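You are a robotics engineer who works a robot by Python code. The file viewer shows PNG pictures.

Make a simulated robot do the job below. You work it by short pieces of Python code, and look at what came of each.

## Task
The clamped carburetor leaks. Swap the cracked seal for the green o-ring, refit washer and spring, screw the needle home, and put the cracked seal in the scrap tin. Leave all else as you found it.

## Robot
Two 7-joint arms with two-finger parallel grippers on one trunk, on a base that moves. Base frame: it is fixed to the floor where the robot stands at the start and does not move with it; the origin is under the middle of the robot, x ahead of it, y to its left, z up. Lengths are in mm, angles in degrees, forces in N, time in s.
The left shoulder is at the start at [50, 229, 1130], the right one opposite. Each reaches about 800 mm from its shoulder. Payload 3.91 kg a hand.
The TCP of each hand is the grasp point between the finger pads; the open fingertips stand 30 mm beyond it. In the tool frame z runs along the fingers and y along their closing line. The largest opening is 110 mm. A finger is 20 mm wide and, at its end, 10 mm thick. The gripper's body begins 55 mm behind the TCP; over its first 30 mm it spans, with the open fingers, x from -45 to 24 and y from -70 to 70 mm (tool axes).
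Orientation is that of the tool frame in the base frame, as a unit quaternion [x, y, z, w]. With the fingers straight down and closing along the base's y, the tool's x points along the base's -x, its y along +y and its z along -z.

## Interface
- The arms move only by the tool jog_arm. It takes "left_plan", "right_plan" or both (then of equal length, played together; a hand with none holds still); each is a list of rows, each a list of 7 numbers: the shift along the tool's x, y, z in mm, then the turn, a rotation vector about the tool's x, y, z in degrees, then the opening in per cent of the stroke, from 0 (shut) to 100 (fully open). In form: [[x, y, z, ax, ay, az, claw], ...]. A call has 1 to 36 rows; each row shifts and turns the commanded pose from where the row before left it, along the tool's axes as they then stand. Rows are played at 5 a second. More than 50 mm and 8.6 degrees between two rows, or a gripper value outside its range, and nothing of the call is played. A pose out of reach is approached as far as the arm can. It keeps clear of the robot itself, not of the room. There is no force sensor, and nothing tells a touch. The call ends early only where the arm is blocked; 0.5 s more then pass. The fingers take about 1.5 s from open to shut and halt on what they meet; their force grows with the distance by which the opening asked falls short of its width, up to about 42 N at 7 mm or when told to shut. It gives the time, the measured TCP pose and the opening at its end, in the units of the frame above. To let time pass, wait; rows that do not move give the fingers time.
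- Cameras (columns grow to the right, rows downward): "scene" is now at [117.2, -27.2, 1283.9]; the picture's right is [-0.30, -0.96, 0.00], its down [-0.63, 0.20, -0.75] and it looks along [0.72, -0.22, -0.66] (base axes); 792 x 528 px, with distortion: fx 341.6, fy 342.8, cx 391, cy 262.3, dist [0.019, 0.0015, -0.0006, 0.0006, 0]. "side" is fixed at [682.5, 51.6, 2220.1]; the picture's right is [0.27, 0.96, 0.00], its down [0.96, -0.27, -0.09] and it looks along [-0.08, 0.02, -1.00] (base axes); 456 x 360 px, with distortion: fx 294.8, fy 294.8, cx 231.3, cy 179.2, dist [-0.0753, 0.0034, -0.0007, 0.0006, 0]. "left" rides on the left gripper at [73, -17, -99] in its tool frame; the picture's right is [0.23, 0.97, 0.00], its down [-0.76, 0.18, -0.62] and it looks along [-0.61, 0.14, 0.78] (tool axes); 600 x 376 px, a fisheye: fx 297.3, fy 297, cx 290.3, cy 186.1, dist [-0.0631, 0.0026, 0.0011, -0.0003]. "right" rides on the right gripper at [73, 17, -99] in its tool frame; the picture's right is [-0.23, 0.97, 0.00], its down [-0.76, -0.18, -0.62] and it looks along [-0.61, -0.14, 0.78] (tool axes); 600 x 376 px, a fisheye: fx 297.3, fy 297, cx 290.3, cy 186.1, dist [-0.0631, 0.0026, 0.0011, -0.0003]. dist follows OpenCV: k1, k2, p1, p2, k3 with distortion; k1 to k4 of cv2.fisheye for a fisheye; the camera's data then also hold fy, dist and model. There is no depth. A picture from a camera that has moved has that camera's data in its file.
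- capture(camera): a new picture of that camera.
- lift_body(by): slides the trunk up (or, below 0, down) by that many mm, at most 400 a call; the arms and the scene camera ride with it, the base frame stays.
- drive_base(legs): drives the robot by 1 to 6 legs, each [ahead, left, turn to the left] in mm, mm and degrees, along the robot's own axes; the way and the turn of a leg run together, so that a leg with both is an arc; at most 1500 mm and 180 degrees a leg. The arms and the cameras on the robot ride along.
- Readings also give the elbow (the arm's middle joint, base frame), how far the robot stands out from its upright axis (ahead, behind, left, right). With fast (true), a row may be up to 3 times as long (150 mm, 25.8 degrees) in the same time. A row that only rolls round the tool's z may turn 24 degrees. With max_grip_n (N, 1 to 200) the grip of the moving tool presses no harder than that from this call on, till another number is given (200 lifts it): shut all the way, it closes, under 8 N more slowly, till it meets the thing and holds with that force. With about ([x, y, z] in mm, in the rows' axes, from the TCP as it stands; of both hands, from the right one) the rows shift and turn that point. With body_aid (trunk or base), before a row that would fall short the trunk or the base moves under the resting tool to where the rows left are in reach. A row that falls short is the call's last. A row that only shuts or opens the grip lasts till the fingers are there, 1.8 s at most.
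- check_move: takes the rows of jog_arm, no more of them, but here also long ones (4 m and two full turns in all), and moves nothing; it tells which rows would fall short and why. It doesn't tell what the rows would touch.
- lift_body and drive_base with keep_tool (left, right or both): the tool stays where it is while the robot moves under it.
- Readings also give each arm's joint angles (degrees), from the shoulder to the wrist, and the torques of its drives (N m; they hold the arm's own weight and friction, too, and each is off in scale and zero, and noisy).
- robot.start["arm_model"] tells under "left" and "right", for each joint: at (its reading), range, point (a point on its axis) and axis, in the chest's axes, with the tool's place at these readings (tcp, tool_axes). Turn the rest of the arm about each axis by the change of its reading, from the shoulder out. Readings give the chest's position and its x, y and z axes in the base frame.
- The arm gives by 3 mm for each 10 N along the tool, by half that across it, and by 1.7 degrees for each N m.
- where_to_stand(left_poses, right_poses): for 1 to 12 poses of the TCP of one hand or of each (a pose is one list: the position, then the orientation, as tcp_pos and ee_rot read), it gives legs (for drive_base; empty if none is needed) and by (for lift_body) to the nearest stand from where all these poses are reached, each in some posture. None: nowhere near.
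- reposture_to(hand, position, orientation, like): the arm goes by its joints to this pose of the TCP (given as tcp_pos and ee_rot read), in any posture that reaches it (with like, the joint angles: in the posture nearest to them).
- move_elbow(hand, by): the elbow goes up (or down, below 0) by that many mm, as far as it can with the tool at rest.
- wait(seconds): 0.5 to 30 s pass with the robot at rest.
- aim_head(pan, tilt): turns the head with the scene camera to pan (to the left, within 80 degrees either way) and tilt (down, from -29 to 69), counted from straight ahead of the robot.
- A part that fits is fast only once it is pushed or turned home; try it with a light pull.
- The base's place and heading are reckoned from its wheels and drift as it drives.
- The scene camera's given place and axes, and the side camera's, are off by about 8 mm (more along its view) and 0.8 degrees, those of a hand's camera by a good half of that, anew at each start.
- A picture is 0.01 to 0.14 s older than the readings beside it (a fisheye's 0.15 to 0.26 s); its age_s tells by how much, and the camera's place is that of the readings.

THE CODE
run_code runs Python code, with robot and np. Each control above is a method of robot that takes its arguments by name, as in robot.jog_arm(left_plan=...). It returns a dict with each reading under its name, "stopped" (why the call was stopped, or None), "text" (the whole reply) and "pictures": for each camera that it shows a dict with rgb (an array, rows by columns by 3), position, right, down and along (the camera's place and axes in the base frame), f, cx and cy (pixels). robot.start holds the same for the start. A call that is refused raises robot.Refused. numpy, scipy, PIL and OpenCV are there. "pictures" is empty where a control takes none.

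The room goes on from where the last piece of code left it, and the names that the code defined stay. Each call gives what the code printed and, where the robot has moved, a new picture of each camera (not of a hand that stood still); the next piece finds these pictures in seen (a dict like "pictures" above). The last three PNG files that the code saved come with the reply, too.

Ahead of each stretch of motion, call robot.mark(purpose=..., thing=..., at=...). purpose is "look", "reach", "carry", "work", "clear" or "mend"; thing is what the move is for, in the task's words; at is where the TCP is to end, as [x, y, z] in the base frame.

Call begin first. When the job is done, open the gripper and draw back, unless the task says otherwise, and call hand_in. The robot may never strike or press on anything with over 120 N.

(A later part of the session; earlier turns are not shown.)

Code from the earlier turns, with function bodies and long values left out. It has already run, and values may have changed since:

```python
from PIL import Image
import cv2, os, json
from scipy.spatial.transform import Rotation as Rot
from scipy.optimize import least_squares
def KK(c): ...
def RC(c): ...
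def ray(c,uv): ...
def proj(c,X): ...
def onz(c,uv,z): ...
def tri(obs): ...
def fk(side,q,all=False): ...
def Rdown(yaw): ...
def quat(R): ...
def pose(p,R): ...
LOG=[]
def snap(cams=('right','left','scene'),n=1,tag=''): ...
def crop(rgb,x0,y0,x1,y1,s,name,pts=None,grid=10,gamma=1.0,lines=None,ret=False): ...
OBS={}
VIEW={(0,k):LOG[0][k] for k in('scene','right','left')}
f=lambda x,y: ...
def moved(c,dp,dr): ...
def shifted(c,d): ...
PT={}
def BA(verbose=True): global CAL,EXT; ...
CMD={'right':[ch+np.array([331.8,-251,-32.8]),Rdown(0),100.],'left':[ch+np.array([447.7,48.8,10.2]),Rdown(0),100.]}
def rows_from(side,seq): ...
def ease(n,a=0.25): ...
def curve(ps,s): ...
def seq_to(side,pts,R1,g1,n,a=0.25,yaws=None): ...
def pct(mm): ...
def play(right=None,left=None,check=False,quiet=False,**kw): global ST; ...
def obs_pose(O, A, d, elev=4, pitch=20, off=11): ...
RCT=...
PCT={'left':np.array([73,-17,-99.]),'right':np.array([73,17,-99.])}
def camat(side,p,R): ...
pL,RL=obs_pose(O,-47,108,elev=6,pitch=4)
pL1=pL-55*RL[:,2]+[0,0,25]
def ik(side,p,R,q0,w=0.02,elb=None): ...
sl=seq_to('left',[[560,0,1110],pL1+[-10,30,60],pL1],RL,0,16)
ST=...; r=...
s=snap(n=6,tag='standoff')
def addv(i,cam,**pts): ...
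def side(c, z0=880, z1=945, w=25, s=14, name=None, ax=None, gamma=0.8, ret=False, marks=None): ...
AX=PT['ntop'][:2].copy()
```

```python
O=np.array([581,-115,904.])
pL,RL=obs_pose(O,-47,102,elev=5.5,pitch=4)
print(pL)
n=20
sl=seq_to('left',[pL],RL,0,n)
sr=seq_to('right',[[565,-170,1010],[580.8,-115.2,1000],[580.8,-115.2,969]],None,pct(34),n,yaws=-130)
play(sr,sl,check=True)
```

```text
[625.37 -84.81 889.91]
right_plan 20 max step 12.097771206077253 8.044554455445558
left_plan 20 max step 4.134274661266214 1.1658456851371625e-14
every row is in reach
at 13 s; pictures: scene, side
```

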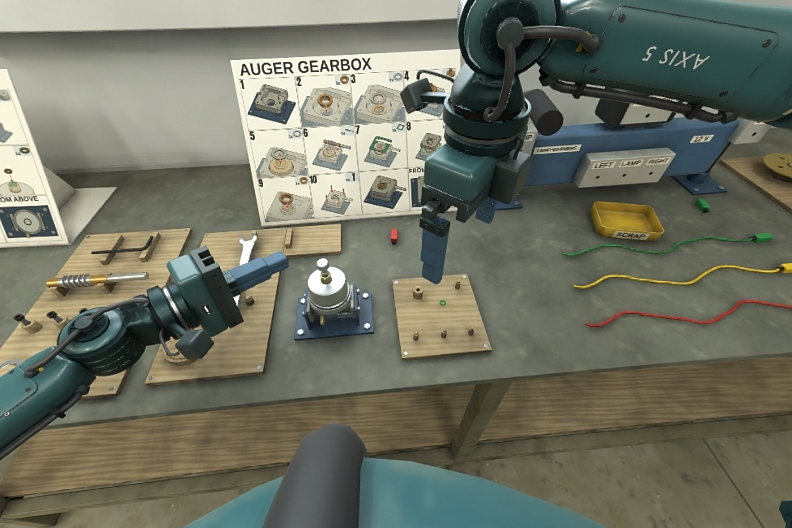

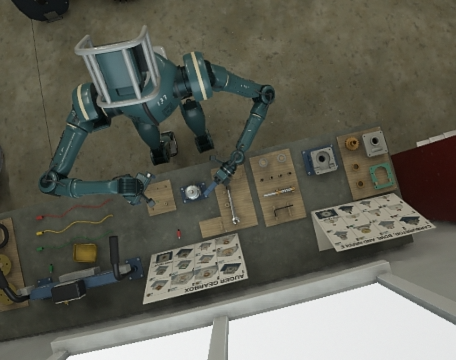

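```python
robot.mark(purpose="reach",thing="needle",at=[580.8,-115.2,948])
r=play(sr,sl);YAW=-265
s=snap(n=8,tag='above needle')
crop(s['right']['rgb'],180,0,430,200,5,'a.png',gamma=.8)
crop(s['left']['rgb'],180,0,400,110,6,'b.png',gamma=.8)
```

```text
right cmd [ 580.8 -115.2  969. ] read-cmd [-1.6 -0.5 -0.3] rot [-0.08  0.08 -0.06] gap 34.3 q [94.6, 6.5, -91.3, 82.8, -85.2, 89.8, 161.2] tau [14.22, 0.21, 5.22, 0.63, -0.03, 0.05, 0.06]
left cmd [625.37 -84.81 889.91] read-cmd [-1.07 -1.09 -0.91] rot [-0.02 -0.06 -0.05] gap 0.0 q [20.0, 38.2, -40.0, 102.2, -67.5, 20.4, -161.1] tau [8.62, 3.47, 4.49, 5.73, 0.43, -0.37, 0.04]
t 17.5 stopped None chest [131.0, -157.4, 1134.4]
snap 2 above needle
at 18 s; pictures: scene, right, left, side, a.png, b.png
```

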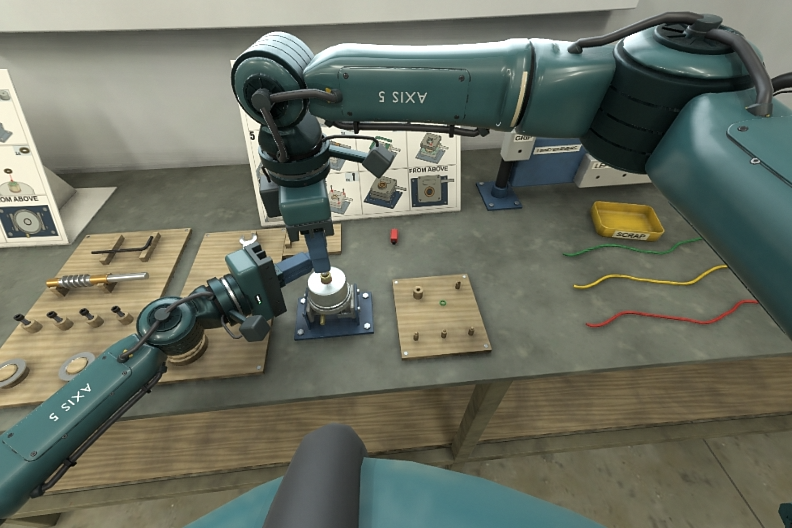

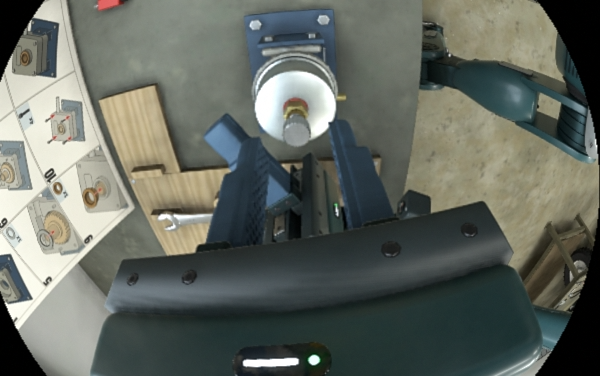

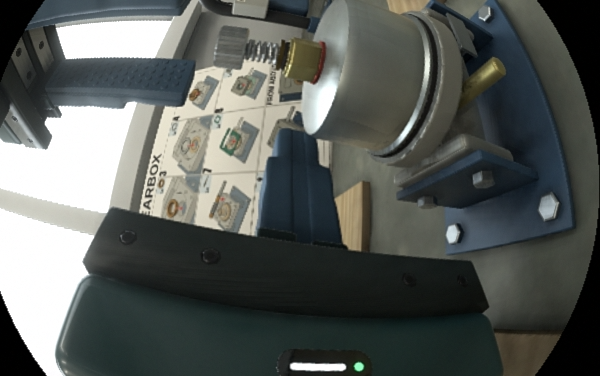

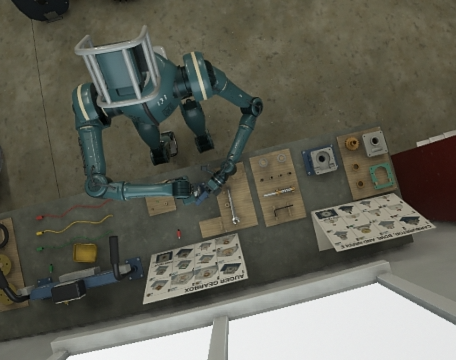

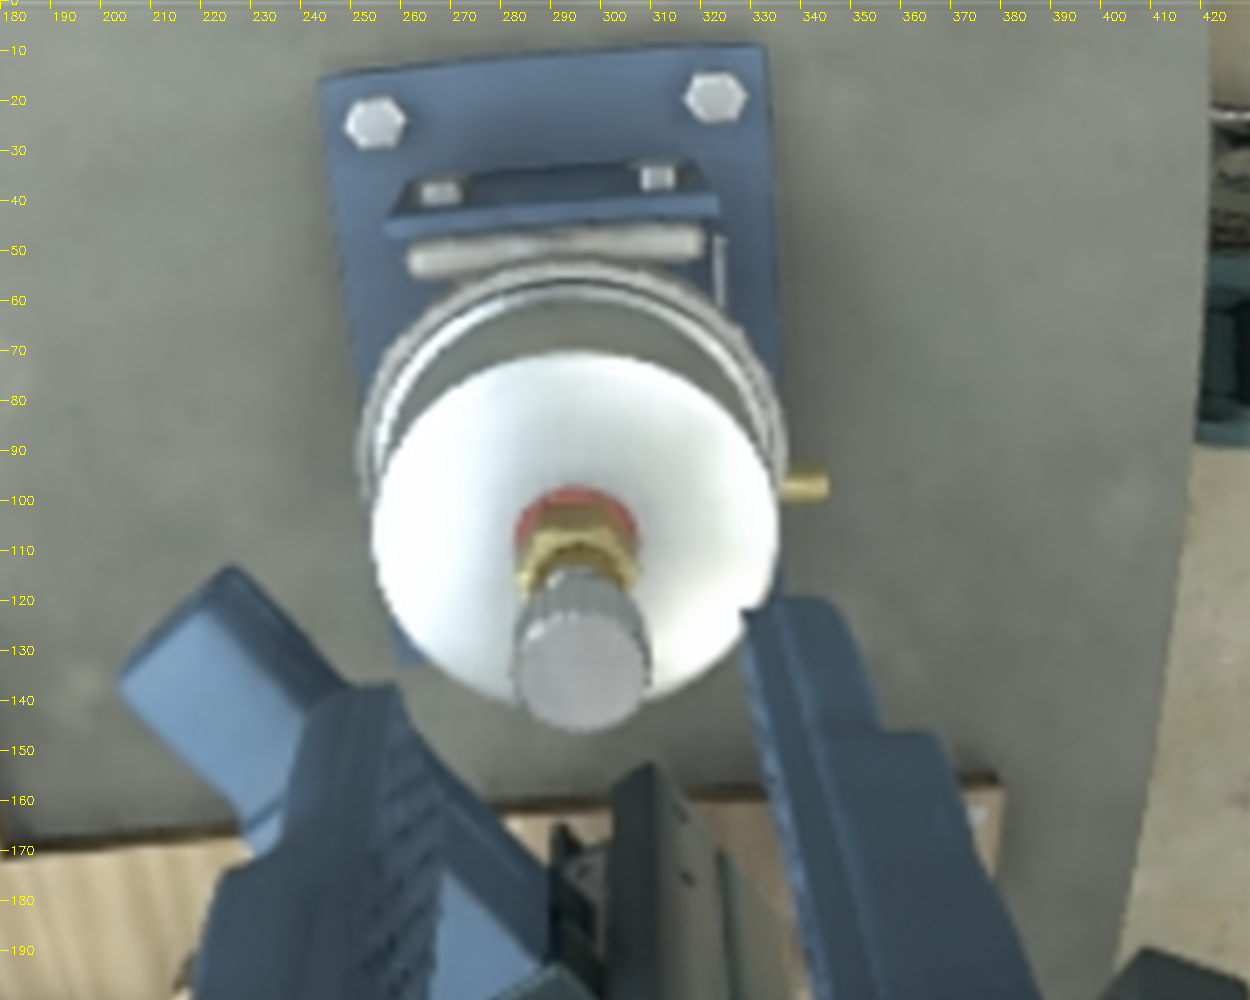

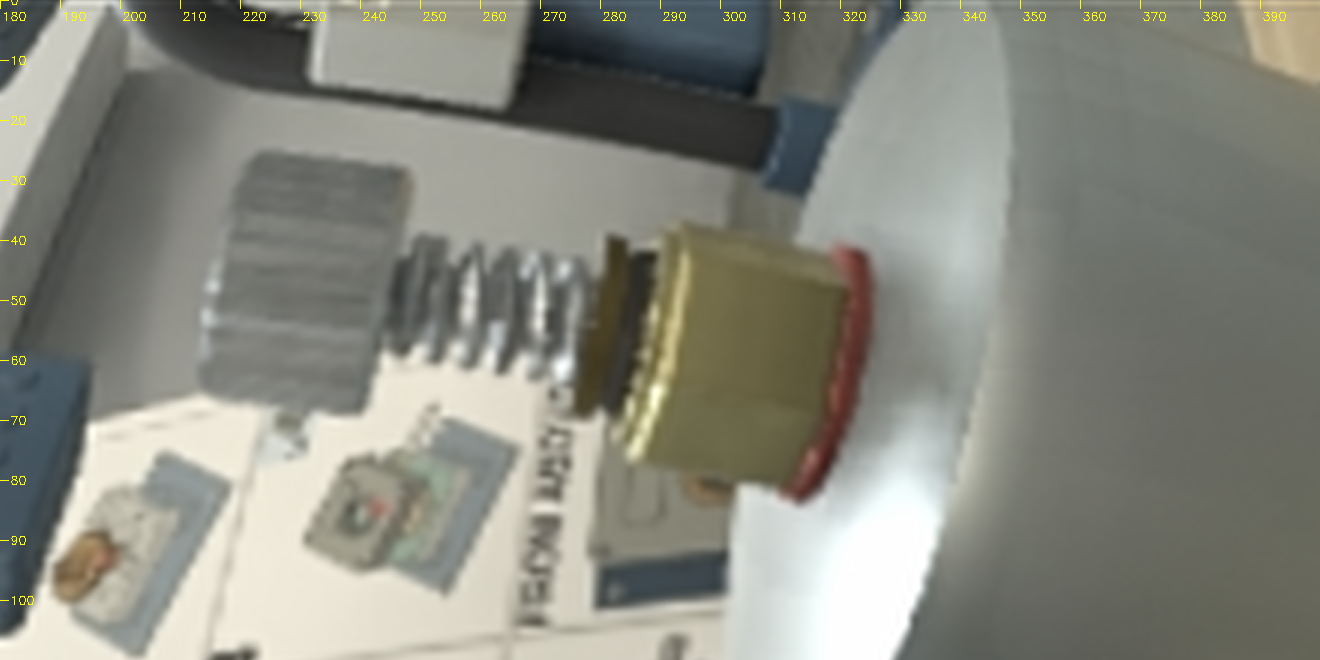

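```python
def tiles(items,name,r=12,s=12,gamma=.7,cols=4):
    ims=[crop(rgb,u-r,v-r,u+r,v+r,s,None,grid=5,gamma=gamma,pts=[(u,v)]) for rgb,(u,v) in items]
    ims=[im[:2*r*s-1,:2*r*s-1] for im in ims]
    while len(ims)%cols:ims.append(np.zeros_like(ims[0]))
    Image.fromarray(np.vstack([np.hstack(ims[i:i+cols]) for i in range(0,len(ims),cols)])).save(name)
R2,L2,R1=LOG[2]['right']['rgb'],LOG[2]['left']['rgb'],LOG[1]['right']['rgb']
tiles([(R2,(328.3,121.7)),(R2,(259.3,137)),(R1,(399.2,109.2)),(R1,(195,153)),(R2,(255,24.5)),(R2,(323,19.5)),(L2,(486,14)),(L2,(548,206)),(L2,(454,234)),(R2,(296.3,134.2)),(L2,(195,60)),(L2,(184,105))],'a.png',r=14)
crop(L2,0,0,215,160,6,'b.png',gamma=.6)
```

```text
at 18 s; pictures: a.png, b.png
```

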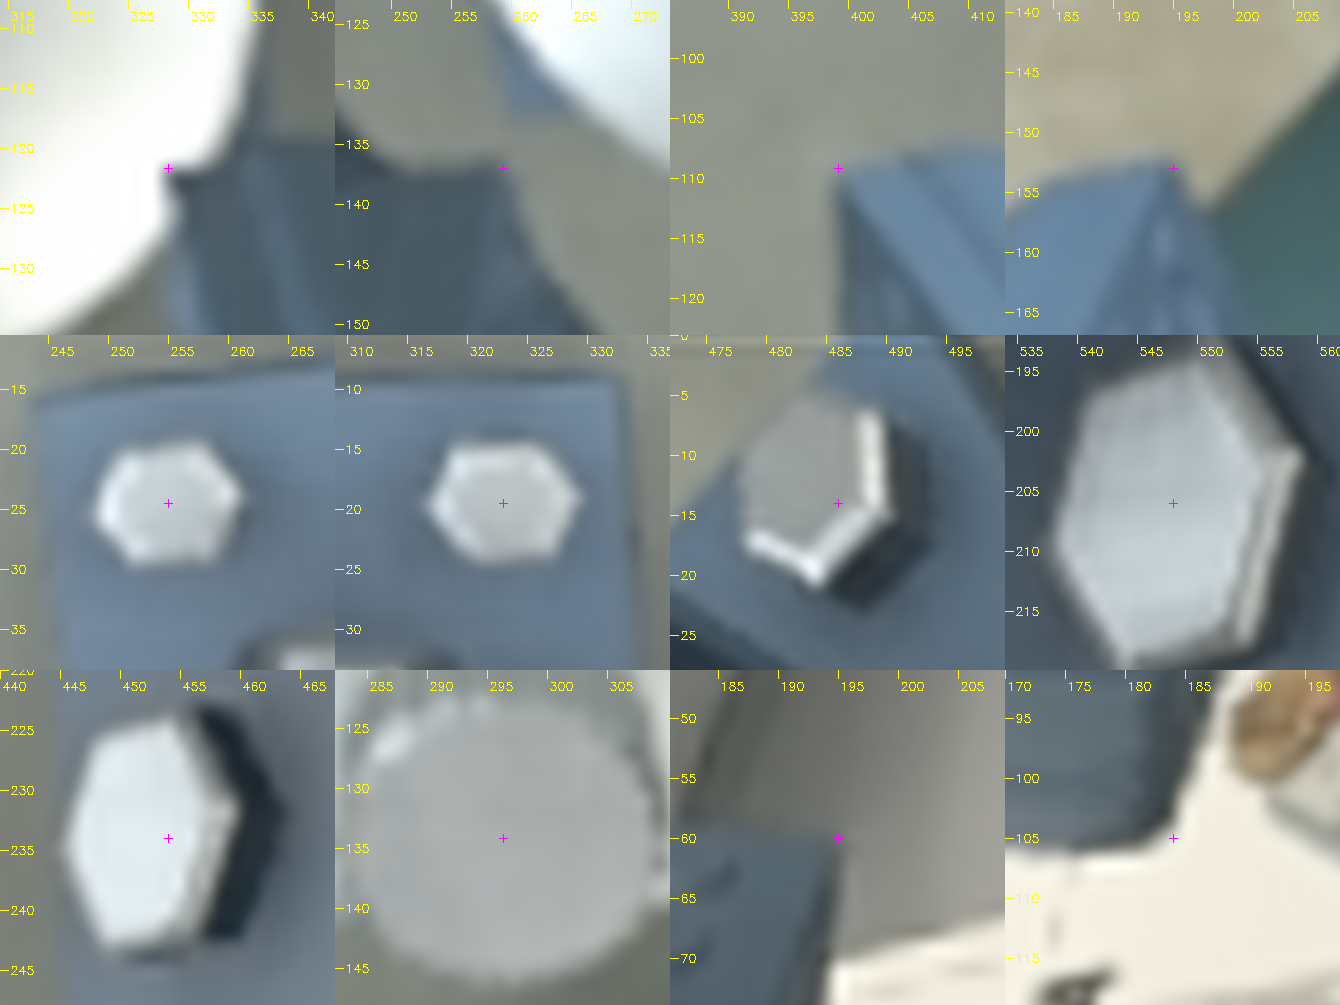

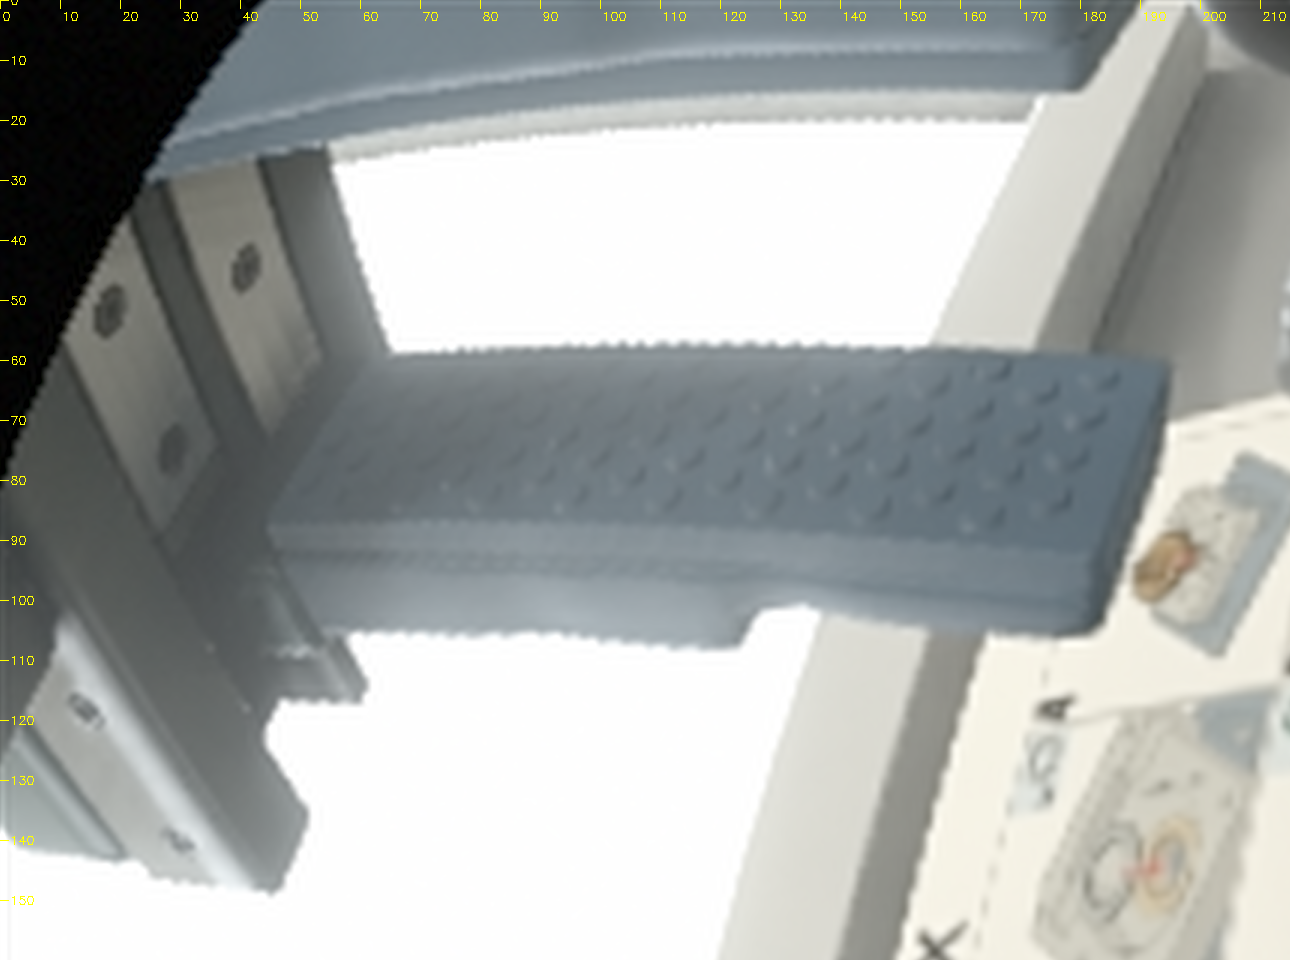

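```python
addv(2,'right',bFR=(255,24.5),bNR=(323,19.5),ntop=(296.4,134.2))
addv(2,'left',bNR=(483.8,12.6),bNL=(546.6,206.3),bFL=(451.8,233.7),ntop=(216.3,45.3))
OBS[(1,'left')].update(bNL=(508.3,135.4),bFL=(445.4,169.4))
# finger-corner observations: (snap,cam,sx,sy,uv)
FOB=[(2,'right',1,1,(327.9,121.6)),(2,'right',1,-1,(259.3,136.3)),(1,'right',1,1,(398.8,109.2)),(1,'right',1,-1,(195,152.3)),
     (2,'left',1,-1,(195.3,60)),(2,'left',-1,-1,(181.5,91)),(2,'left',-1,1,(180,15))]
CMDS={(1,'right'):(np.array([525,-285,1020.]),Rdown(-135)),(2,'right'):(CMD['right'][0].copy(),CMD['right'][1].copy()),(1,'left'):(pL1,RL),(2,'left'):(pL,RL)}
def stof(i): return robot.start if i<0 else LOG[i]['st']
def toolprior(k):
    c=VIEW[k];sd=k[1];st=stof(k[0])
    R=Rot.from_matrix([RC(c)@np.linalg.inv(RCT[sd]),Rot.from_quat(st[sd+'_ee_rot']).as_matrix()]).mean().as_matrix()
    p=(np.array(c['position'])-R@PCT[sd]+np.array(st[sd+'_tcp_pos']))/2
    return p,R
for sd in RCT:
    U,_,Vt=np.linalg.svd(RCT[sd]);RCT[sd]=U@Vt
from scipy.sparse import lil_matrix
def BA(verbose=True):
    global CAL,EXT,TOOL,FW,FZ
    keys=list(OBS);names=sorted({n for k in keys for n in OBS[k]})
    names=[n for n in names if sum(n in OBS[k] for k in keys)>=2]
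    X0=np.array([PT[n] if n in PT else tri([(VIEW[k],OBS[k][n]) for k in keys if n in OBS[k]])[0] for n in names])
    cams=['scene','right','left'];nv=len(keys)
    pri={k:toolprior(k) for k in keys if k[1]!='scene'}
    def unpack(x):
        E=x[:18].reshape(3,6);B=x[18:21];F=x[21:23];V=x[23:23+6*nv].reshape(nv,6);X=x[23+6*nv:].reshape(-1,3)
        cs={};T={}
        for i,k in enumerate(keys):
            e=E[cams.index(k[1])]
            if k[1]=='scene':c=VIEW[k];e=e+V[i]
            else:
                p,R=pri[k];T[k]=(p+V[i,:3],Rot.from_rotvec(np.radians(V[i,3:])).as_matrix()@R);c=camat(k[1],*T[k])
            if k[0]<0:c=shifted(c,B)
            cs[k]=moved(c,e[:3],e[3:]);cs[k]['rgb']=VIEW[k]['rgb']
        return E,B,F,V,X,cs,T
    def fres(F,cs,T):
        out=[]
        for i,cam,sx,sy,uv in FOB:
            p,R=T[(i,'right')];g=stof(i)['right_finger_gap']
            out.append(proj(cs[(i,cam)],p+R@[sx*(10+F[0]),sy*g/2,30+F[1]])-uv)
        return np.array(out)
    def res(x):
        E,B,F,V,X,cs,T=unpack(x);r=[(E/np.array([[8,8,12,.8,.8,.8],[3,3,5,.4,.4,.4],[3,3,5,.4,.4,.4]])).ravel(),B/[5,5,.3],F/[1,.7],(V/[.6,.6,.6,.08,.08,.08]).ravel()]
        for k in keys:
            ns=[n for n in OBS[k] if n in names]
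            if ns:r.append(((proj(cs[k],X[[names.index(n) for n in ns]]).reshape(-1,2)-np.array([OBS[k][n] for n in ns]))/0.3).ravel())
            if k in CMDS:r.append((T[k][0]-CMDS[k][0])/0.8)
        r.append(fres(F,cs,T).ravel()/0.4)
        for g in (['sFL','sFR','sNL','sNR'],['bFL','bFR','bNL','bNR']):
            z=X[[names.index(n) for n in g],2];r.append((z-z.mean())/0.1)
        r.append((X[[names.index(n) for n in ['bFL','bFR','bNL','bNR']],:2].mean(0)-X[names.index('ntop'),:2])/0.15)
        return np.concatenate(r)
    sol=least_squares(res,np.r_[np.zeros(23+6*nv),X0.ravel()],loss='soft_l1',f_scale=2,max_nfev=25)
    E,B,F,V,X,cs,T=unpack(sol.x);CAL=cs;EXT=dict(zip(cams,E));TOOL=T;FW,FZ=10+F[0],30+F[1]
    for n,x in zip(names,X):PT[n]=x
    if verbose:
        print('ext',E,'base',B,'finger',FW,FZ);print(fres(F,cs,T).ravel())
        for n in names:print(n,PT[n])
        for i,k in enumerate(keys):
            e={n:np.linalg.norm(proj(cs[k],PT[n])-OBS[k][n]) for n in OBS[k] if n in names}
            print(k,V[i],'rms %.2f'%np.sqrt(np.mean(np.square(list(e.values())))),max(e,key=e.get),'%.2f'%max(e.values()),('true-cmd',T[k][0]-CMDS[k][0]) if k in CMDS else '')
BA()
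AX=PT['ntop'][:2].copy()
p,R=TOOL[(2,'right')];print('needle top in tool',R.T@(PT['ntop']-p), 'tool z',R[:,2])
_=side(CAL[(2,'left')],885,945,25,16,'a.png')
_=side(CAL[(2,'left')],896,919,12,40,'b.png',gamma=.6)
```

```text
ext [[-2.5  -4.89 12.52  0.13 -0.49  0.3 ]
 [-2.92  1.8  -4.71  0.53 -0.31  0.17]
 [-0.92 -1.15 -6.62  0.13 -0.17  0.06]] base [ 1.92 -0.14  0.02] finger 9.123385122878455 29.379722433094635
[-0.86  0.4   1.34 -0.48 -0.13  0.54  0.25 -0.54 -0.92 -0.46  1.24 -0.51 -0.2   3.48]
bFL [611.88 -65.68 808.7 ]
bFR [ 607.23 -169.26  808.7 ]
bNL [552.49 -63.13 808.68]
bNR [ 547.94 -166.27  808.69]
hold [ 594.08 -256.14  824.86]
ntop [ 580.   -116.11  928.99]
oring [ 573.05 -294.22  809.22]
sFL [ 628.67 -224.77  807.75]
sFR [ 623.96 -345.37  807.76]
sNL [ 493.88 -219.22  807.75]
sNR [ 488.8  -339.47  807.76]
(0, 'scene') [-0.1  -0.07  0.05  0.02  0.01 -0.01] rms 0.17 bFL 0.34 
(0, 'right') [ 0.14  0.48  0.33  0.08 -0.04 -0.07] rms 0.27 bNL 0.43 
(0, 'left') [ 1.16 -0.28  0.04  0.01 -0.04 -0.04] rms 0.25 ntop 0.36 
(-1, 'right') [ 0.03  0.34  0.53  0.03 -0.05  0.01] rms 0.24 bNR 0.53 
(-1, 'left') [ 0.06 -0.27 -0.07 -0.02 -0.01 -0.  ] rms 0.16 sFR 0.26 
(-1, 'scene') [ 0.08  0.04 -0.02 -0.02 -0.01  0.02] rms 0.18 sNR 0.28 
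(1, 'right') [-0.2   0.25 -0.03  0.06  0.01  0.04] rms 0.21 sNR 0.27 ('true-cmd', array([ 0.33,  1.11, -0.06]))
(1, 'left') [-0.96 -0.48  0.71  0.03 -0.04 -0.01] rms 0.27 ntop 0.38 ('true-cmd', array([ 0.37, -2.47, -0.58]))
(2, 'right') [ 0.32 -0.15 -0.24 -0.06 -0.11  0.15] rms 0.61 bNR 0.96 ('true-cmd', array([-1.11, -0.88,  0.03]))
(2, 'left') [ 0.24  1.46 -0.24 -0.05  0.09 -0.04] rms 0.23 bNL 0.40 ('true-cmd', array([-1.29, -0.29, -1.23]))
needle top in tool [-0.01 -0.32 40.04] tool z [-0. -0. -1.]
at 18 s; pictures: a.png, b.png
```

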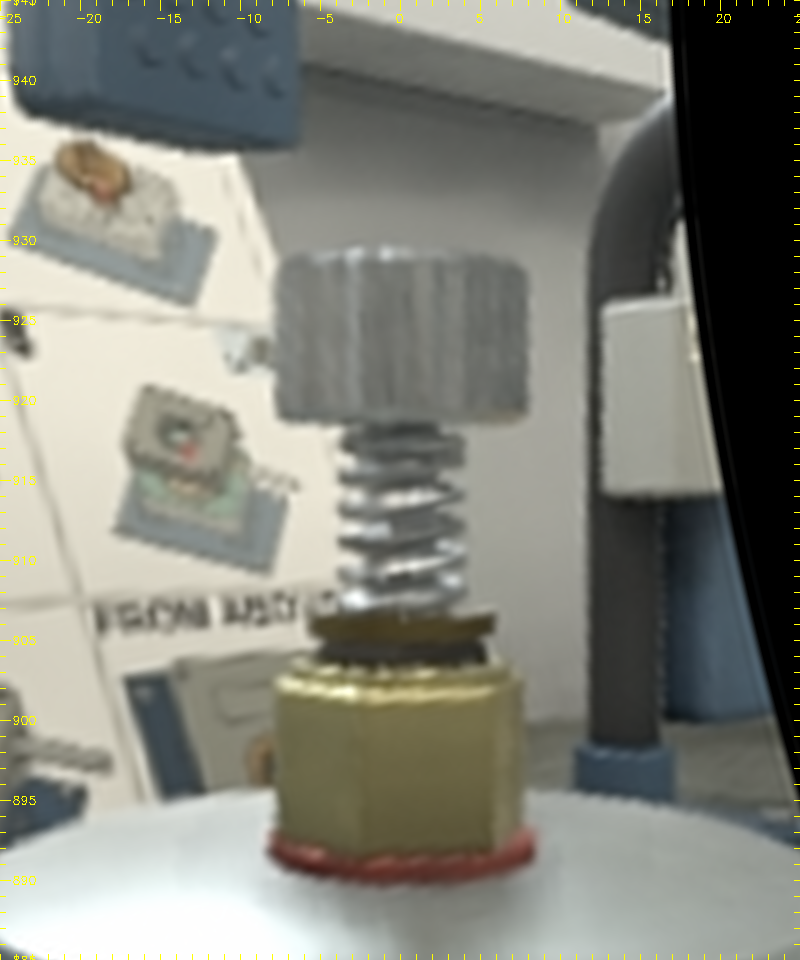

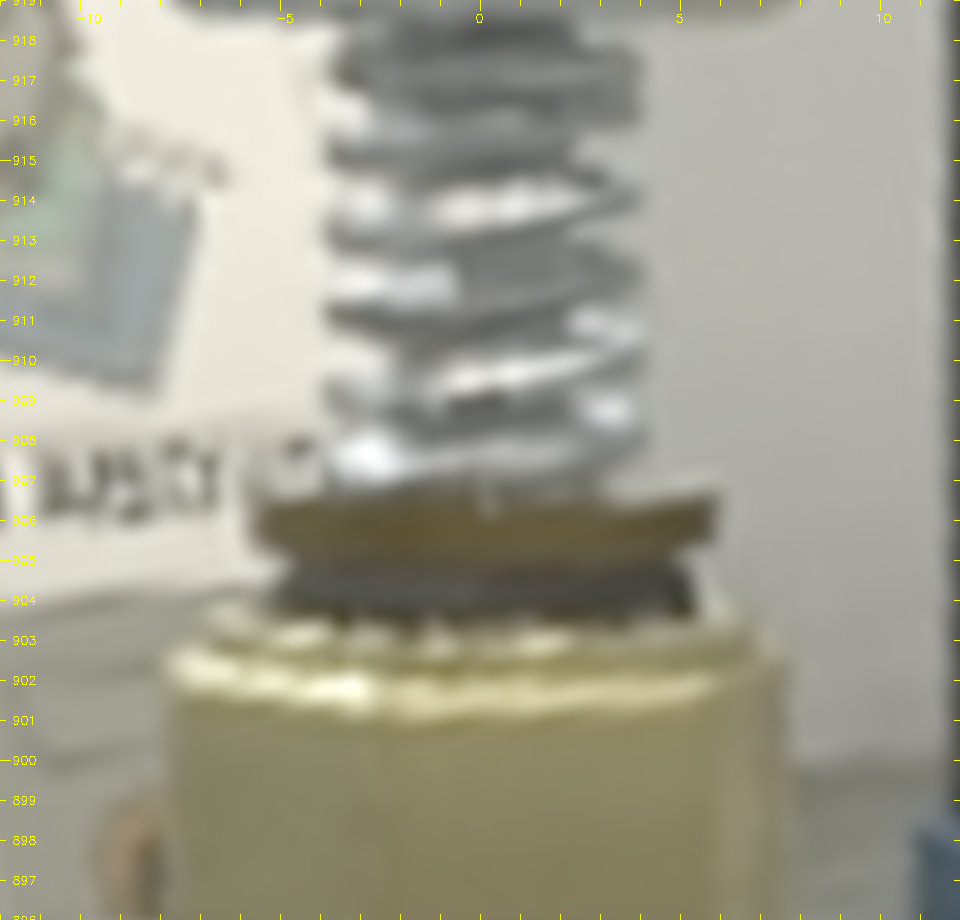

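```python
import inspect
def BA(verbose=True):
    global CAL,EXT,TOOL,FW,FZ,FY
    keys=list(OBS);names=sorted({n for k in keys for n in OBS[k]})
    names=[n for n in names if sum(n in OBS[k] for k in keys)>=2]
    X0=np.array([PT[n] if n in PT else tri([(VIEW[k],OBS[k][n]) for k in keys if n in OBS[k]])[0] for n in names])
    cams=['scene','right','left'];nv=len(keys)
    pri={k:toolprior(k) for k in keys if k[1]!='scene'}
    def unpack(x):
        E=x[:18].reshape(3,6);B=x[18:21];F=x[21:24];V=x[24:24+6*nv].reshape(nv,6);X=x[24+6*nv:].reshape(-1,3)
        cs={};T={}
        for i,k in enumerate(keys):
            e=E[cams.index(k[1])]
            if k[1]=='scene':c=VIEW[k];e=e+V[i]
            else:
                p,R=pri[k];T[k]=(p+V[i,:3],Rot.from_rotvec(np.radians(V[i,3:])).as_matrix()@R);c=camat(k[1],*T[k])
            if k[0]<0:c=shifted(c,B)
            cs[k]=moved(c,e[:3],e[3:]);cs[k]['rgb']=VIEW[k]['rgb']
        return E,B,F,V,X,cs,T
    def fres(F,cs,T):
        out=[]
        for i,cam,sx,sy,uv in FOB:
            p,R=T[(i,'right')];g=stof(i)['right_finger_gap']
            out.append(proj(cs[(i,cam)],p+R@[sx*(10+F[0]),sy*(g/2+F[2]),30+F[1]])-uv)
        return np.array(out)
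    def res(x):
        E,B,F,V,X,cs,T=unpack(x);r=[(E/np.array([[8,8,12,.8,.8,.8],[3,3,5,.4,.4,.4],[3,3,5,.4,.4,.4]])).ravel(),B/[5,5,.3],F/[1,.7,1.5],(V/[.6,.6,.6,.08,.08,.08]).ravel()]
        for k in keys:
            ns=[n for n in OBS[k] if n in names]
            if ns:r.append(((proj(cs[k],X[[names.index(n) for n in ns]]).reshape(-1,2)-np.array([OBS[k][n] for n in ns]))/0.3).ravel())
            if k in CMDS:r.append((T[k][0]-CMDS[k][0])/1.0)
        r.append(fres(F,cs,T).ravel()/0.4)
        for g in (['sFL','sFR','sNL','sNR'],['bFL','bFR','bNL','bNR']):
            z=X[[names.index(n) for n in g],2];r.append((z-z.mean())/0.1)
        r.append((X[[names.index(n) for n in ['bFL','bFR','bNL','bNR']],:2].mean(0)-X[names.index('ntop'),:2])/0.15)
        return np.concatenate(r)
    sol=least_squares(res,np.r_[np.zeros(24+6*nv),X0.ravel()],loss='soft_l1',f_scale=2,max_nfev=25)
    E,B,F,V,X,cs,T=unpack(sol.x);CAL=cs;EXT=dict(zip(cams,E));TOOL=T;FW,FZ,FY=10+F[0],30+F[1],F[2]
    for n,x in zip(names,X):PT[n]=x
    if verbose:
        print('ext',E,'base',B,'finger',FW,FZ,FY);print(fres(F,cs,T).ravel())
        for n in names:print(n,PT[n])
        for i,k in enumerate(keys):
            e={n:np.linalg.norm(proj(cs[k],PT[n])-OBS[k][n]) for n in OBS[k] if n in names}
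            print(k,V[i],'rms %.2f'%np.sqrt(np.mean(np.square(list(e.values())))),max(e,key=e.get),'%.2f'%max(e.values()),('true-cmd',T[k][0]-CMDS[k][0]) if k in CMDS else '')
BA()
AX=PT['ntop'][:2].copy()
p,R=TOOL[(2,'right')];print('needle top in tool',R.T@(PT['ntop']-p), 'tool z',R[:,2])
```

```text
ext [[-2.55 -4.25  9.74  0.21 -0.5   0.24]
 [-2.46  1.6  -7.26  0.34 -0.46  0.13]
 [-0.25  0.25 -7.63  0.12 -0.19  0.02]] base [0.19 0.59 0.04] finger 9.199441715070915 29.852901680723573 1.087326718909018
[ 0.44 -0.02 -0.2  -0.33 -0.11  0.4   0.17 -0.74 -0.9   0.15  1.28 -0.05 -0.3   0.23]
bFL [612.28 -64.5  807.28]
bFR [ 607.93 -168.99  807.28]
bNL [552.46 -61.98 807.25]
bNR [ 548.   -165.92  807.28]
hold [ 594.47 -256.32  823.92]
ntop [ 580.26 -115.33  928.44]
oring [ 573.34 -294.66  808.18]
sFL [ 629.22 -224.7   806.82]
sFR [ 624.64 -346.19  806.83]
sNL [ 493.43 -219.07  806.81]
sNR [ 488.35 -340.23  806.84]
(0, 'scene') [-0.12  0.05 -0.02 -0.    0.01 -0.01] rms 0.17 bFL 0.32 
(0, 'right') [-0.2   0.13  0.17  0.05  0.01 -0.07] rms 0.22 bNR 0.33 
(0, 'left') [ 0.57 -0.17  0.07  0.02 -0.01 -0.04] rms 0.22 ntop 0.32 
(-1, 'right') [ 0.    0.21  0.17  0.02 -0.02  0.  ] rms 0.20 bNR 0.43 
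(-1, 'left') [-0.04 -0.07 -0.08 -0.01  0.   -0.  ] rms 0.16 sFR 0.29 
(-1, 'scene') [ 0.11 -0.08  0.04  0.   -0.01  0.02] rms 0.18 ntop 0.29 
(1, 'right') [-0.12 -0.15 -0.12  0.02  0.    0.05] rms 0.22 sNR 0.33 ('true-cmd', array([ 0.41,  0.71, -0.14]))
(1, 'left') [-0.89 -0.39  0.77  0.03 -0.04 -0.01] rms 0.28 ntop 0.41 ('true-cmd', array([ 0.43, -2.38, -0.51]))
(2, 'right') [ 0.52  0.19 -0.04  0.   -0.13  0.08] rms 0.55 bNR 0.66 ('true-cmd', array([-0.91, -0.54,  0.23]))
(2, 'left') [ 0.45  1.31 -0.3  -0.07  0.06 -0.01] rms 0.20 bNL 0.29 ('true-cmd', array([-1.08, -0.44, -1.29]))
needle top in tool [-0.4  -0.39 40.79] tool z [ 0. -0. -1.]
at 18 s; pictures: none, as the robot has not moved
```

```python
XY=np.array([581.15,-114.8])
def P3(z,xy=None): return np.r_[XY if xy is None else xy,z]
def hold(g,n=1,side='right'): return [(CMD[side][0].copy(),CMD[side][1].copy(),g)]*n
def roll(dy,dz=0,g=None,step=20):
    global YAW
    n=max(2,int(np.ceil(abs(dy)/step)))
    p0,R0,g0=CMD['right'];g=g0 if g is None else g
    return [(p0+[0,0,dz*x],Rot.from_euler('z',dy*x,degrees=True).as_matrix()@R0,g) for x in ease(n,0.15)]
sq=seq_to('right',[P3(950)],CMD['right'][1],pct(24),5)
r=play(sq,max_grip_n=30)
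r=play(hold(0,2),max_grip_n=30)
s=snap(('right','left'),n=6,tag='needle gripped')
def cal(i,cam):
    # the calibrated camera for a snap; the left one stands still, so it is registered on the nut and bowl
    if cam=='left':
        c=dict(CAL[(2,'left')]);a=LOG[i]['left']['rgb']
        ref=cv2.cvtColor(LOG[2]['left']['rgb'].astype(np.float32),cv2.COLOR_RGB2GRAY);cur=cv2.cvtColor(a.astype(np.float32),cv2.COLOR_RGB2GRAY)
        hp=lambda x:(lambda y:y-cv2.GaussianBlur(y,(0,0),4))(np.log(x+15))
        m=np.zeros(ref.shape,np.uint8);m[34:86,296:328]=1;m[5:160,385:440]=1
        W=np.eye(2,3,dtype=np.float32)
        cc,W=cv2.findTransformECC(hp(ref),hp(cur),W,cv2.MOTION_TRANSLATION,(3,100,1e-6),m,1)
        c['rgb']=cv2.warpAffine(a,W,(600,376),flags=cv2.INTER_LANCZOS4|cv2.WARP_INVERSE_MAP);print('left shift px',W[:,2],'cc %.3f'%cc)
        return c
_=side(cal(3,'left'),895,945,25,16,'a.png')
crop(s['right']['rgb'],240,90,360,190,9,'b.png',gamma=.8)
```

```text
right cmd [ 581.15 -114.8   950.  ] read-cmd [ 0.35  0.4  -0.1 ] rot [-0.08  0.08 -0.06] gap 23.6 q [92.8, 6.3, -92.7, 82.5, -86.7, 88.1, 161.1] tau [14.73, 0.05, 5.38, 0.32, -0.01, 0.09, 0.0]
t 18.8 stopped None chest [131.0, -157.4, 1134.4]
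right cmd [ 581.15 -114.8   950.  ] read-cmd [-0.25 -0.9  -0.9 ] rot [-0.08  0.08  0.11] gap 14.7 q [92.8, 6.3, -92.7, 82.6, -86.7, 88.1, 161.1] tau [15.57, 0.92, 5.41, -0.11, -0.69, -0.02, 0.06]
t 20.3 stopped None chest [130.7, -157.4, 1134.4]
snap 3 needle gripped
left shift px [-0.18  0.52] cc 0.981
at 20 s; pictures: scene, right, side, a.png, b.png
```

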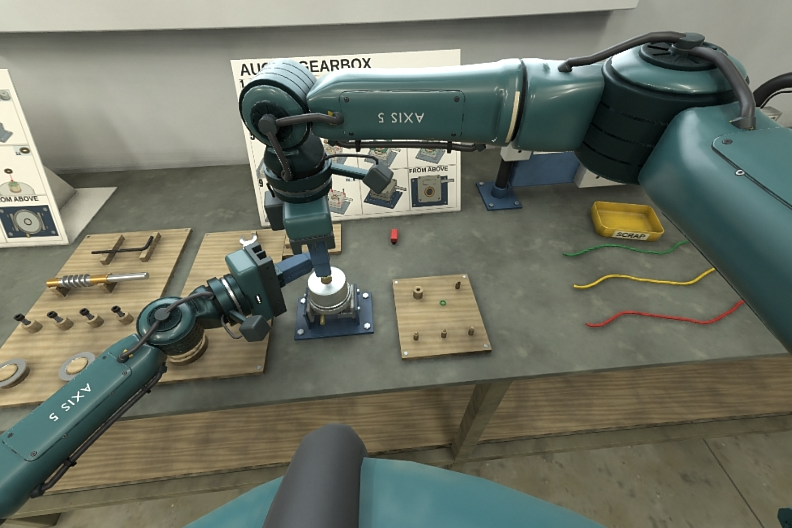

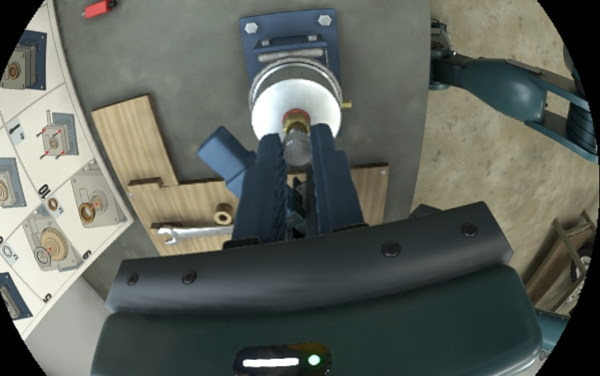

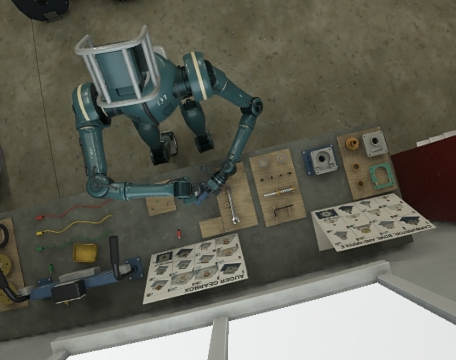

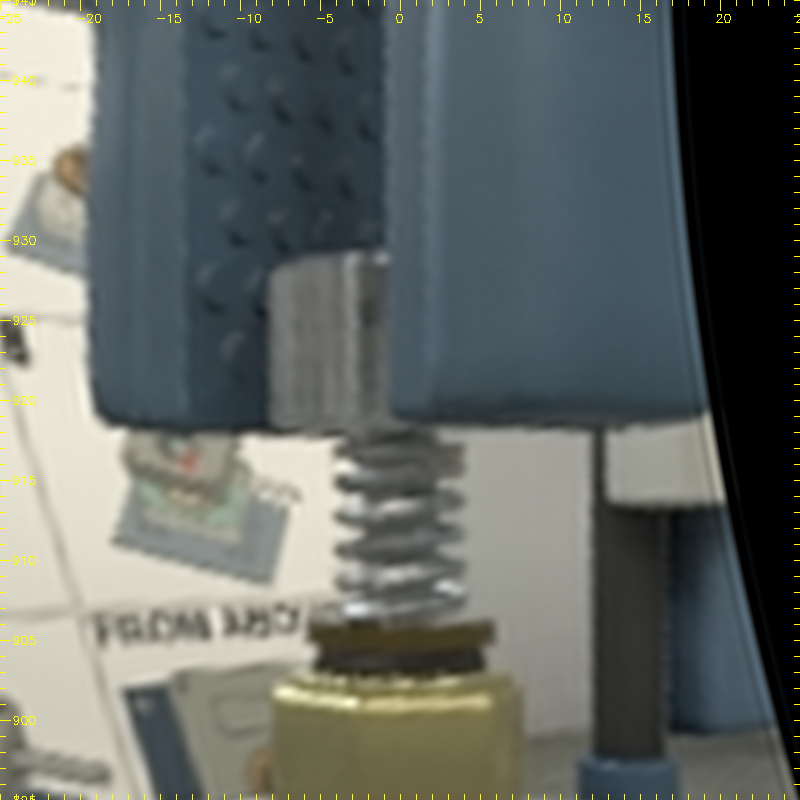

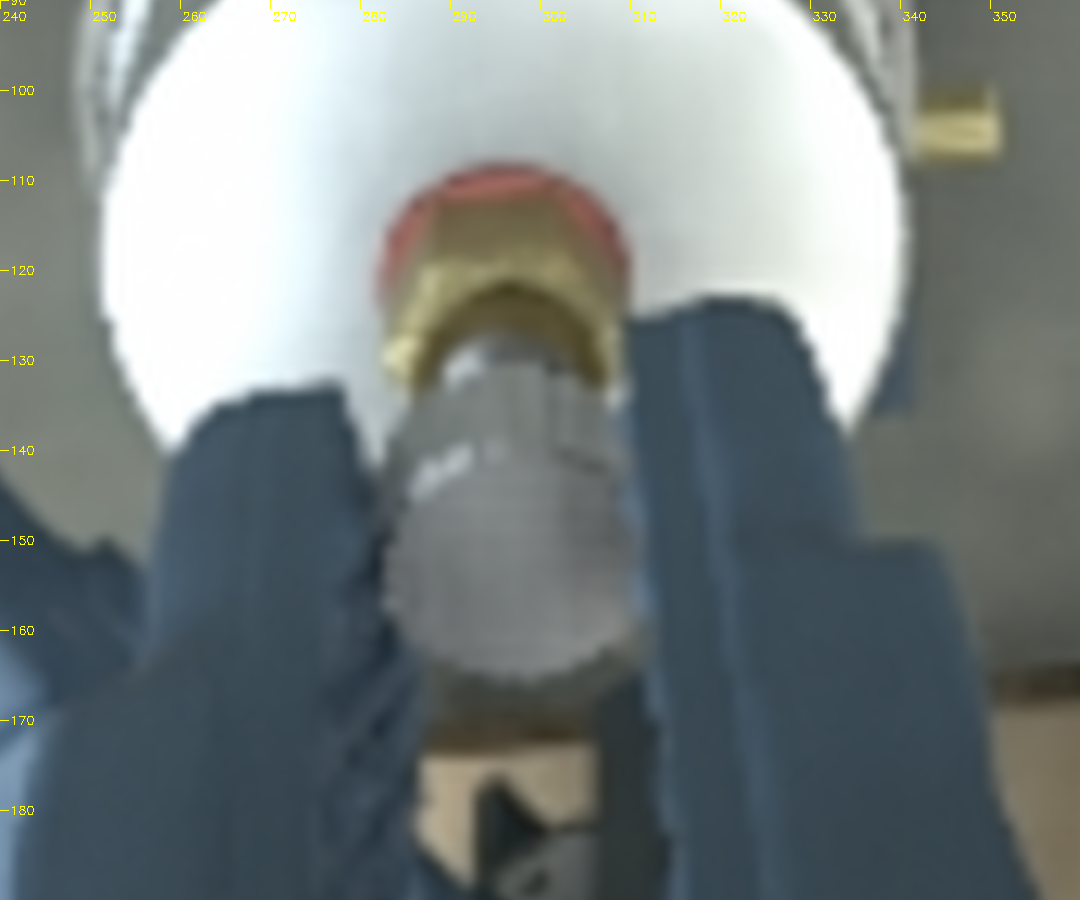

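```python
def jac(q,sd='right',tip=30):
    p,R=fk(sd,q);p=p+tip*R[:,2];J=np.zeros((6,7))
    for i in range(7):
        q2=np.array(q,float);q2[i]+=.01;p2,R2=fk(sd,q2);p2=p2+tip*R2[:,2]
        J[:3,i]=(p2-p)/np.radians(.01)/1000;J[3:,i]=Rot.from_matrix(R2@R.T).as_rotvec()/np.radians(.01)
    return J
def force(t1,t0,q):
    # force that the hand puts on the thing, from the change of the drives' torques
    J=jac(q);w=1/np.array([.4,.35,.2,.25,.04,.04,.03]);A=np.c_[J[:3].T,J[5]]
    return np.linalg.lstsq(A*w[:,None],(np.array(t1)-t0)*w,rcond=None)[0]
T0=np.array([14.73,0.05,5.38,0.32,-0.01,0.09,0.0])
F=lambda r=None,t0=None:force((r or ST)['right_joint torques'],T0 if t0 is None else t0,(r or ST)['right_joint angles'])
print(F())
robot.mark(purpose="work",thing="needle (unscrew)",at=[581,-115,952])
r=play(roll(160,0.4,step=18),max_grip_n=30);YAW+=160
print(F())
s=snap(('right','left'),n=6,tag='turn 160')
_=side(cal(4,'left'),895,945,25,16,'a.png')
crop(s['right']['rgb'],240,90,360,190,9,'b.png',gamma=.8)
```

```text
[ 3.04 -0.23  0.21 -0.05]
right cmd [ 581.15 -114.8   950.4 ] read-cmd [-0.55 -1.7   1.3 ] rot [-0.23  0.11  0.21] gap 14.6 q [91.3, 6.5, -90.7, 82.8, -88.5, 89.8, 1.1] tau [15.86, 0.84, 6.58, -0.08, -0.61, -0.52, 0.0]
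t 22.5 stopped None chest [130.8, -157.5, 1134.4]
[3.29 2.02 1.87 0.  ]
snap 4 turn 160
left shift px [-0.19  0.57] cc 0.977
at 22 s; pictures: scene, right, side, a.png, b.png
```

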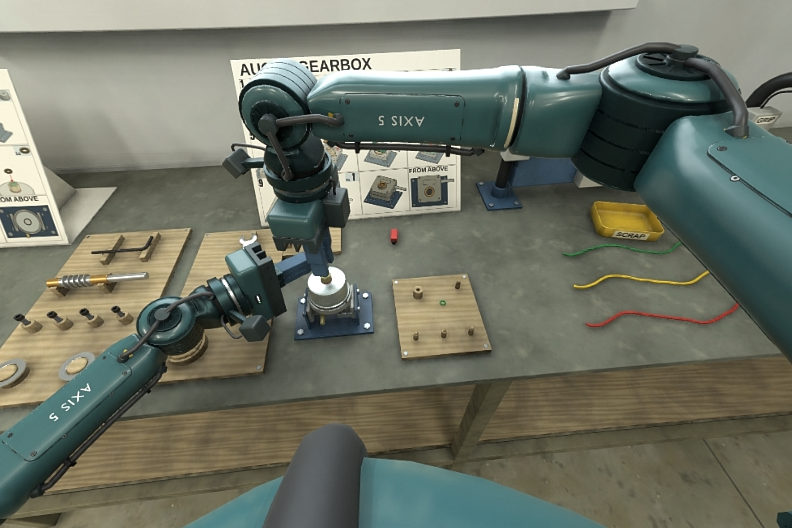

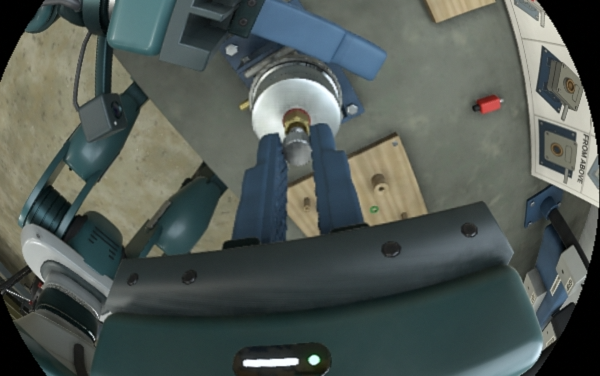

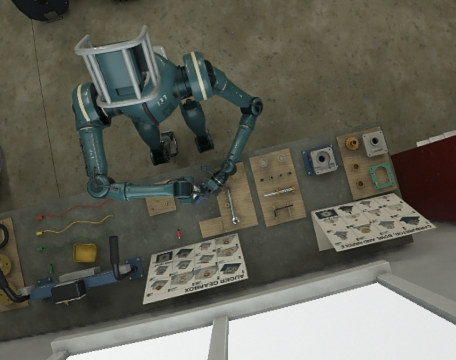

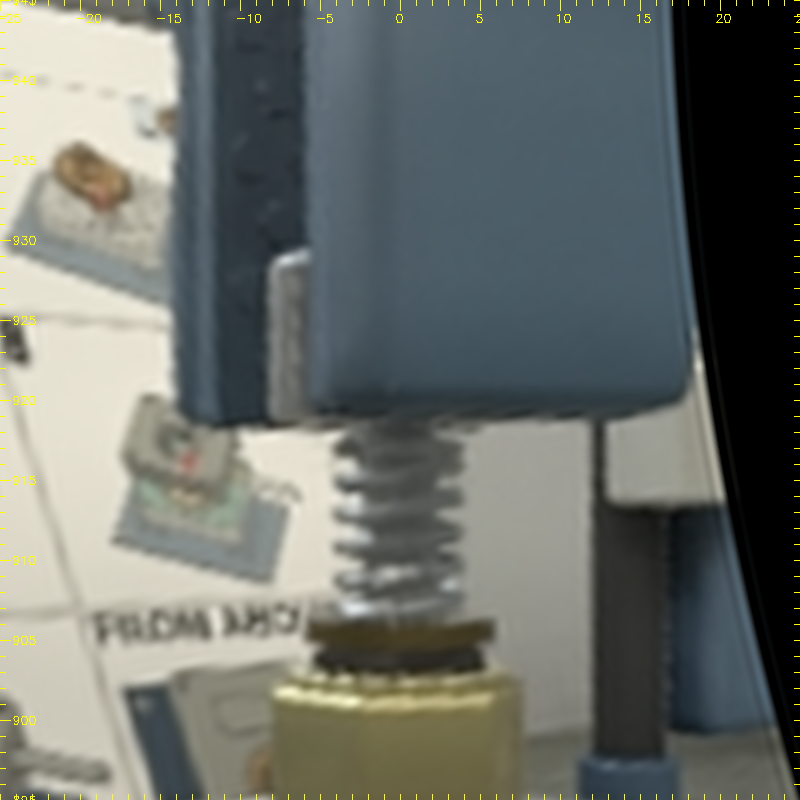

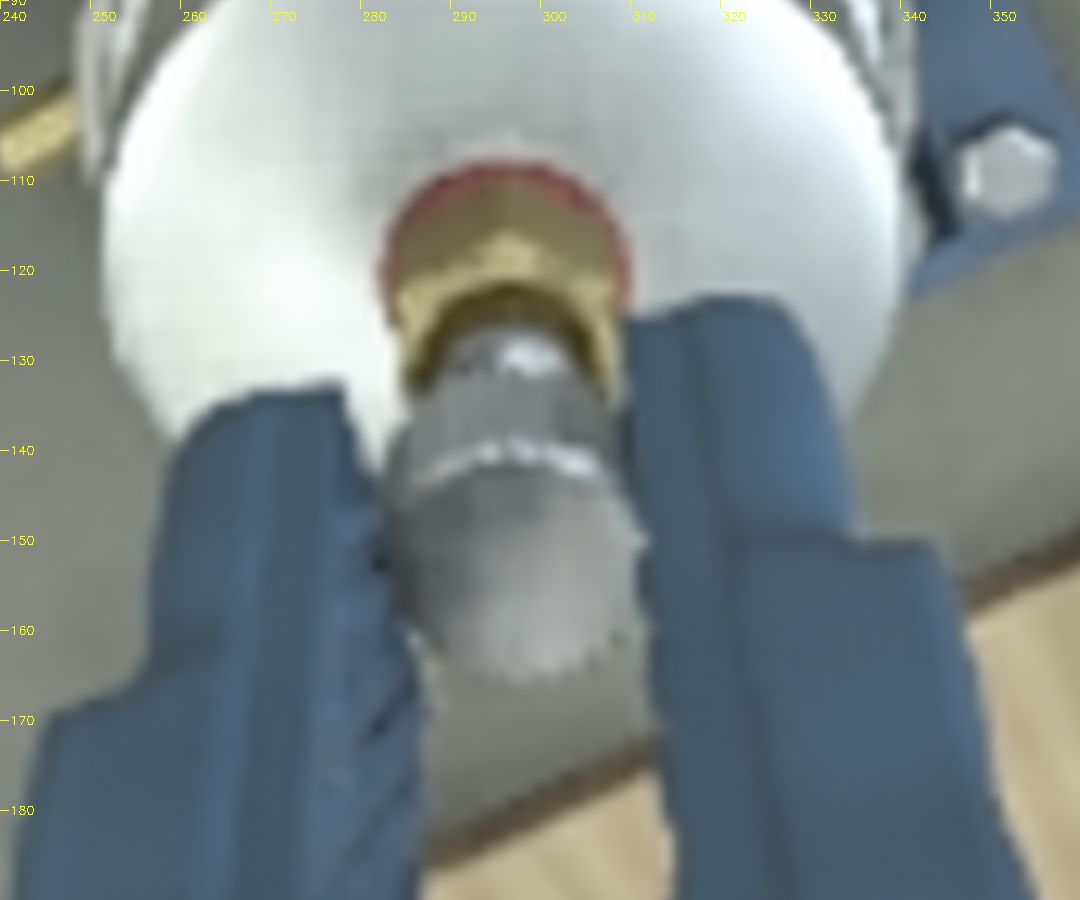

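```python
def roll(dy,dz=0,g=None,step=19,dxy=(0,0)):
    n=max(2,int(np.ceil(abs(dy)/step)))
    p0,R0,g0=CMD['right'];g=g0 if g is None else g
    return [(p0+np.array([dxy[0],dxy[1],dz])*x,Rot.from_euler('z',dy*x,degrees=True).as_matrix()@R0,g) for x in ease(n,0.15)]
r=play(roll(160,0.2,step=18,dxy=(-0.45,-0.15)),max_grip_n=30);YAW+=160
print(F())
s=snap(('right','left'),n=6,tag='turn 320')
a=side(cal(2,'left'),900,935,14,26);b=side(cal(5,'left'),900,935,14,26)
Image.fromarray(np.hstack([a,b])).save('a.png')
crop(s['right']['rgb'],240,90,360,190,9,'b.png',gamma=.8)
```

```text
right cmd [ 580.7  -114.95  950.6 ] read-cmd [ 0.    0.25 -0.9 ] rot [ 0.15 -0.05  0.28] gap 14.6 q [90.6, 6.6, -89.7, 83.0, -89.6, 90.3, -158.8] tau [14.6, 0.49, 5.6, 0.84, -0.1, 0.14, -0.01]
t 24.6 stopped None chest [131.0, -157.4, 1134.4]
[ 0.26 -0.3   0.49  0.02]
snap 5 turn 320
left shift px [-0.  0.] cc 1.000
left shift px [-0.23  0.14] cc 0.979
at 25 s; pictures: scene, right, side, a.png, b.png
```

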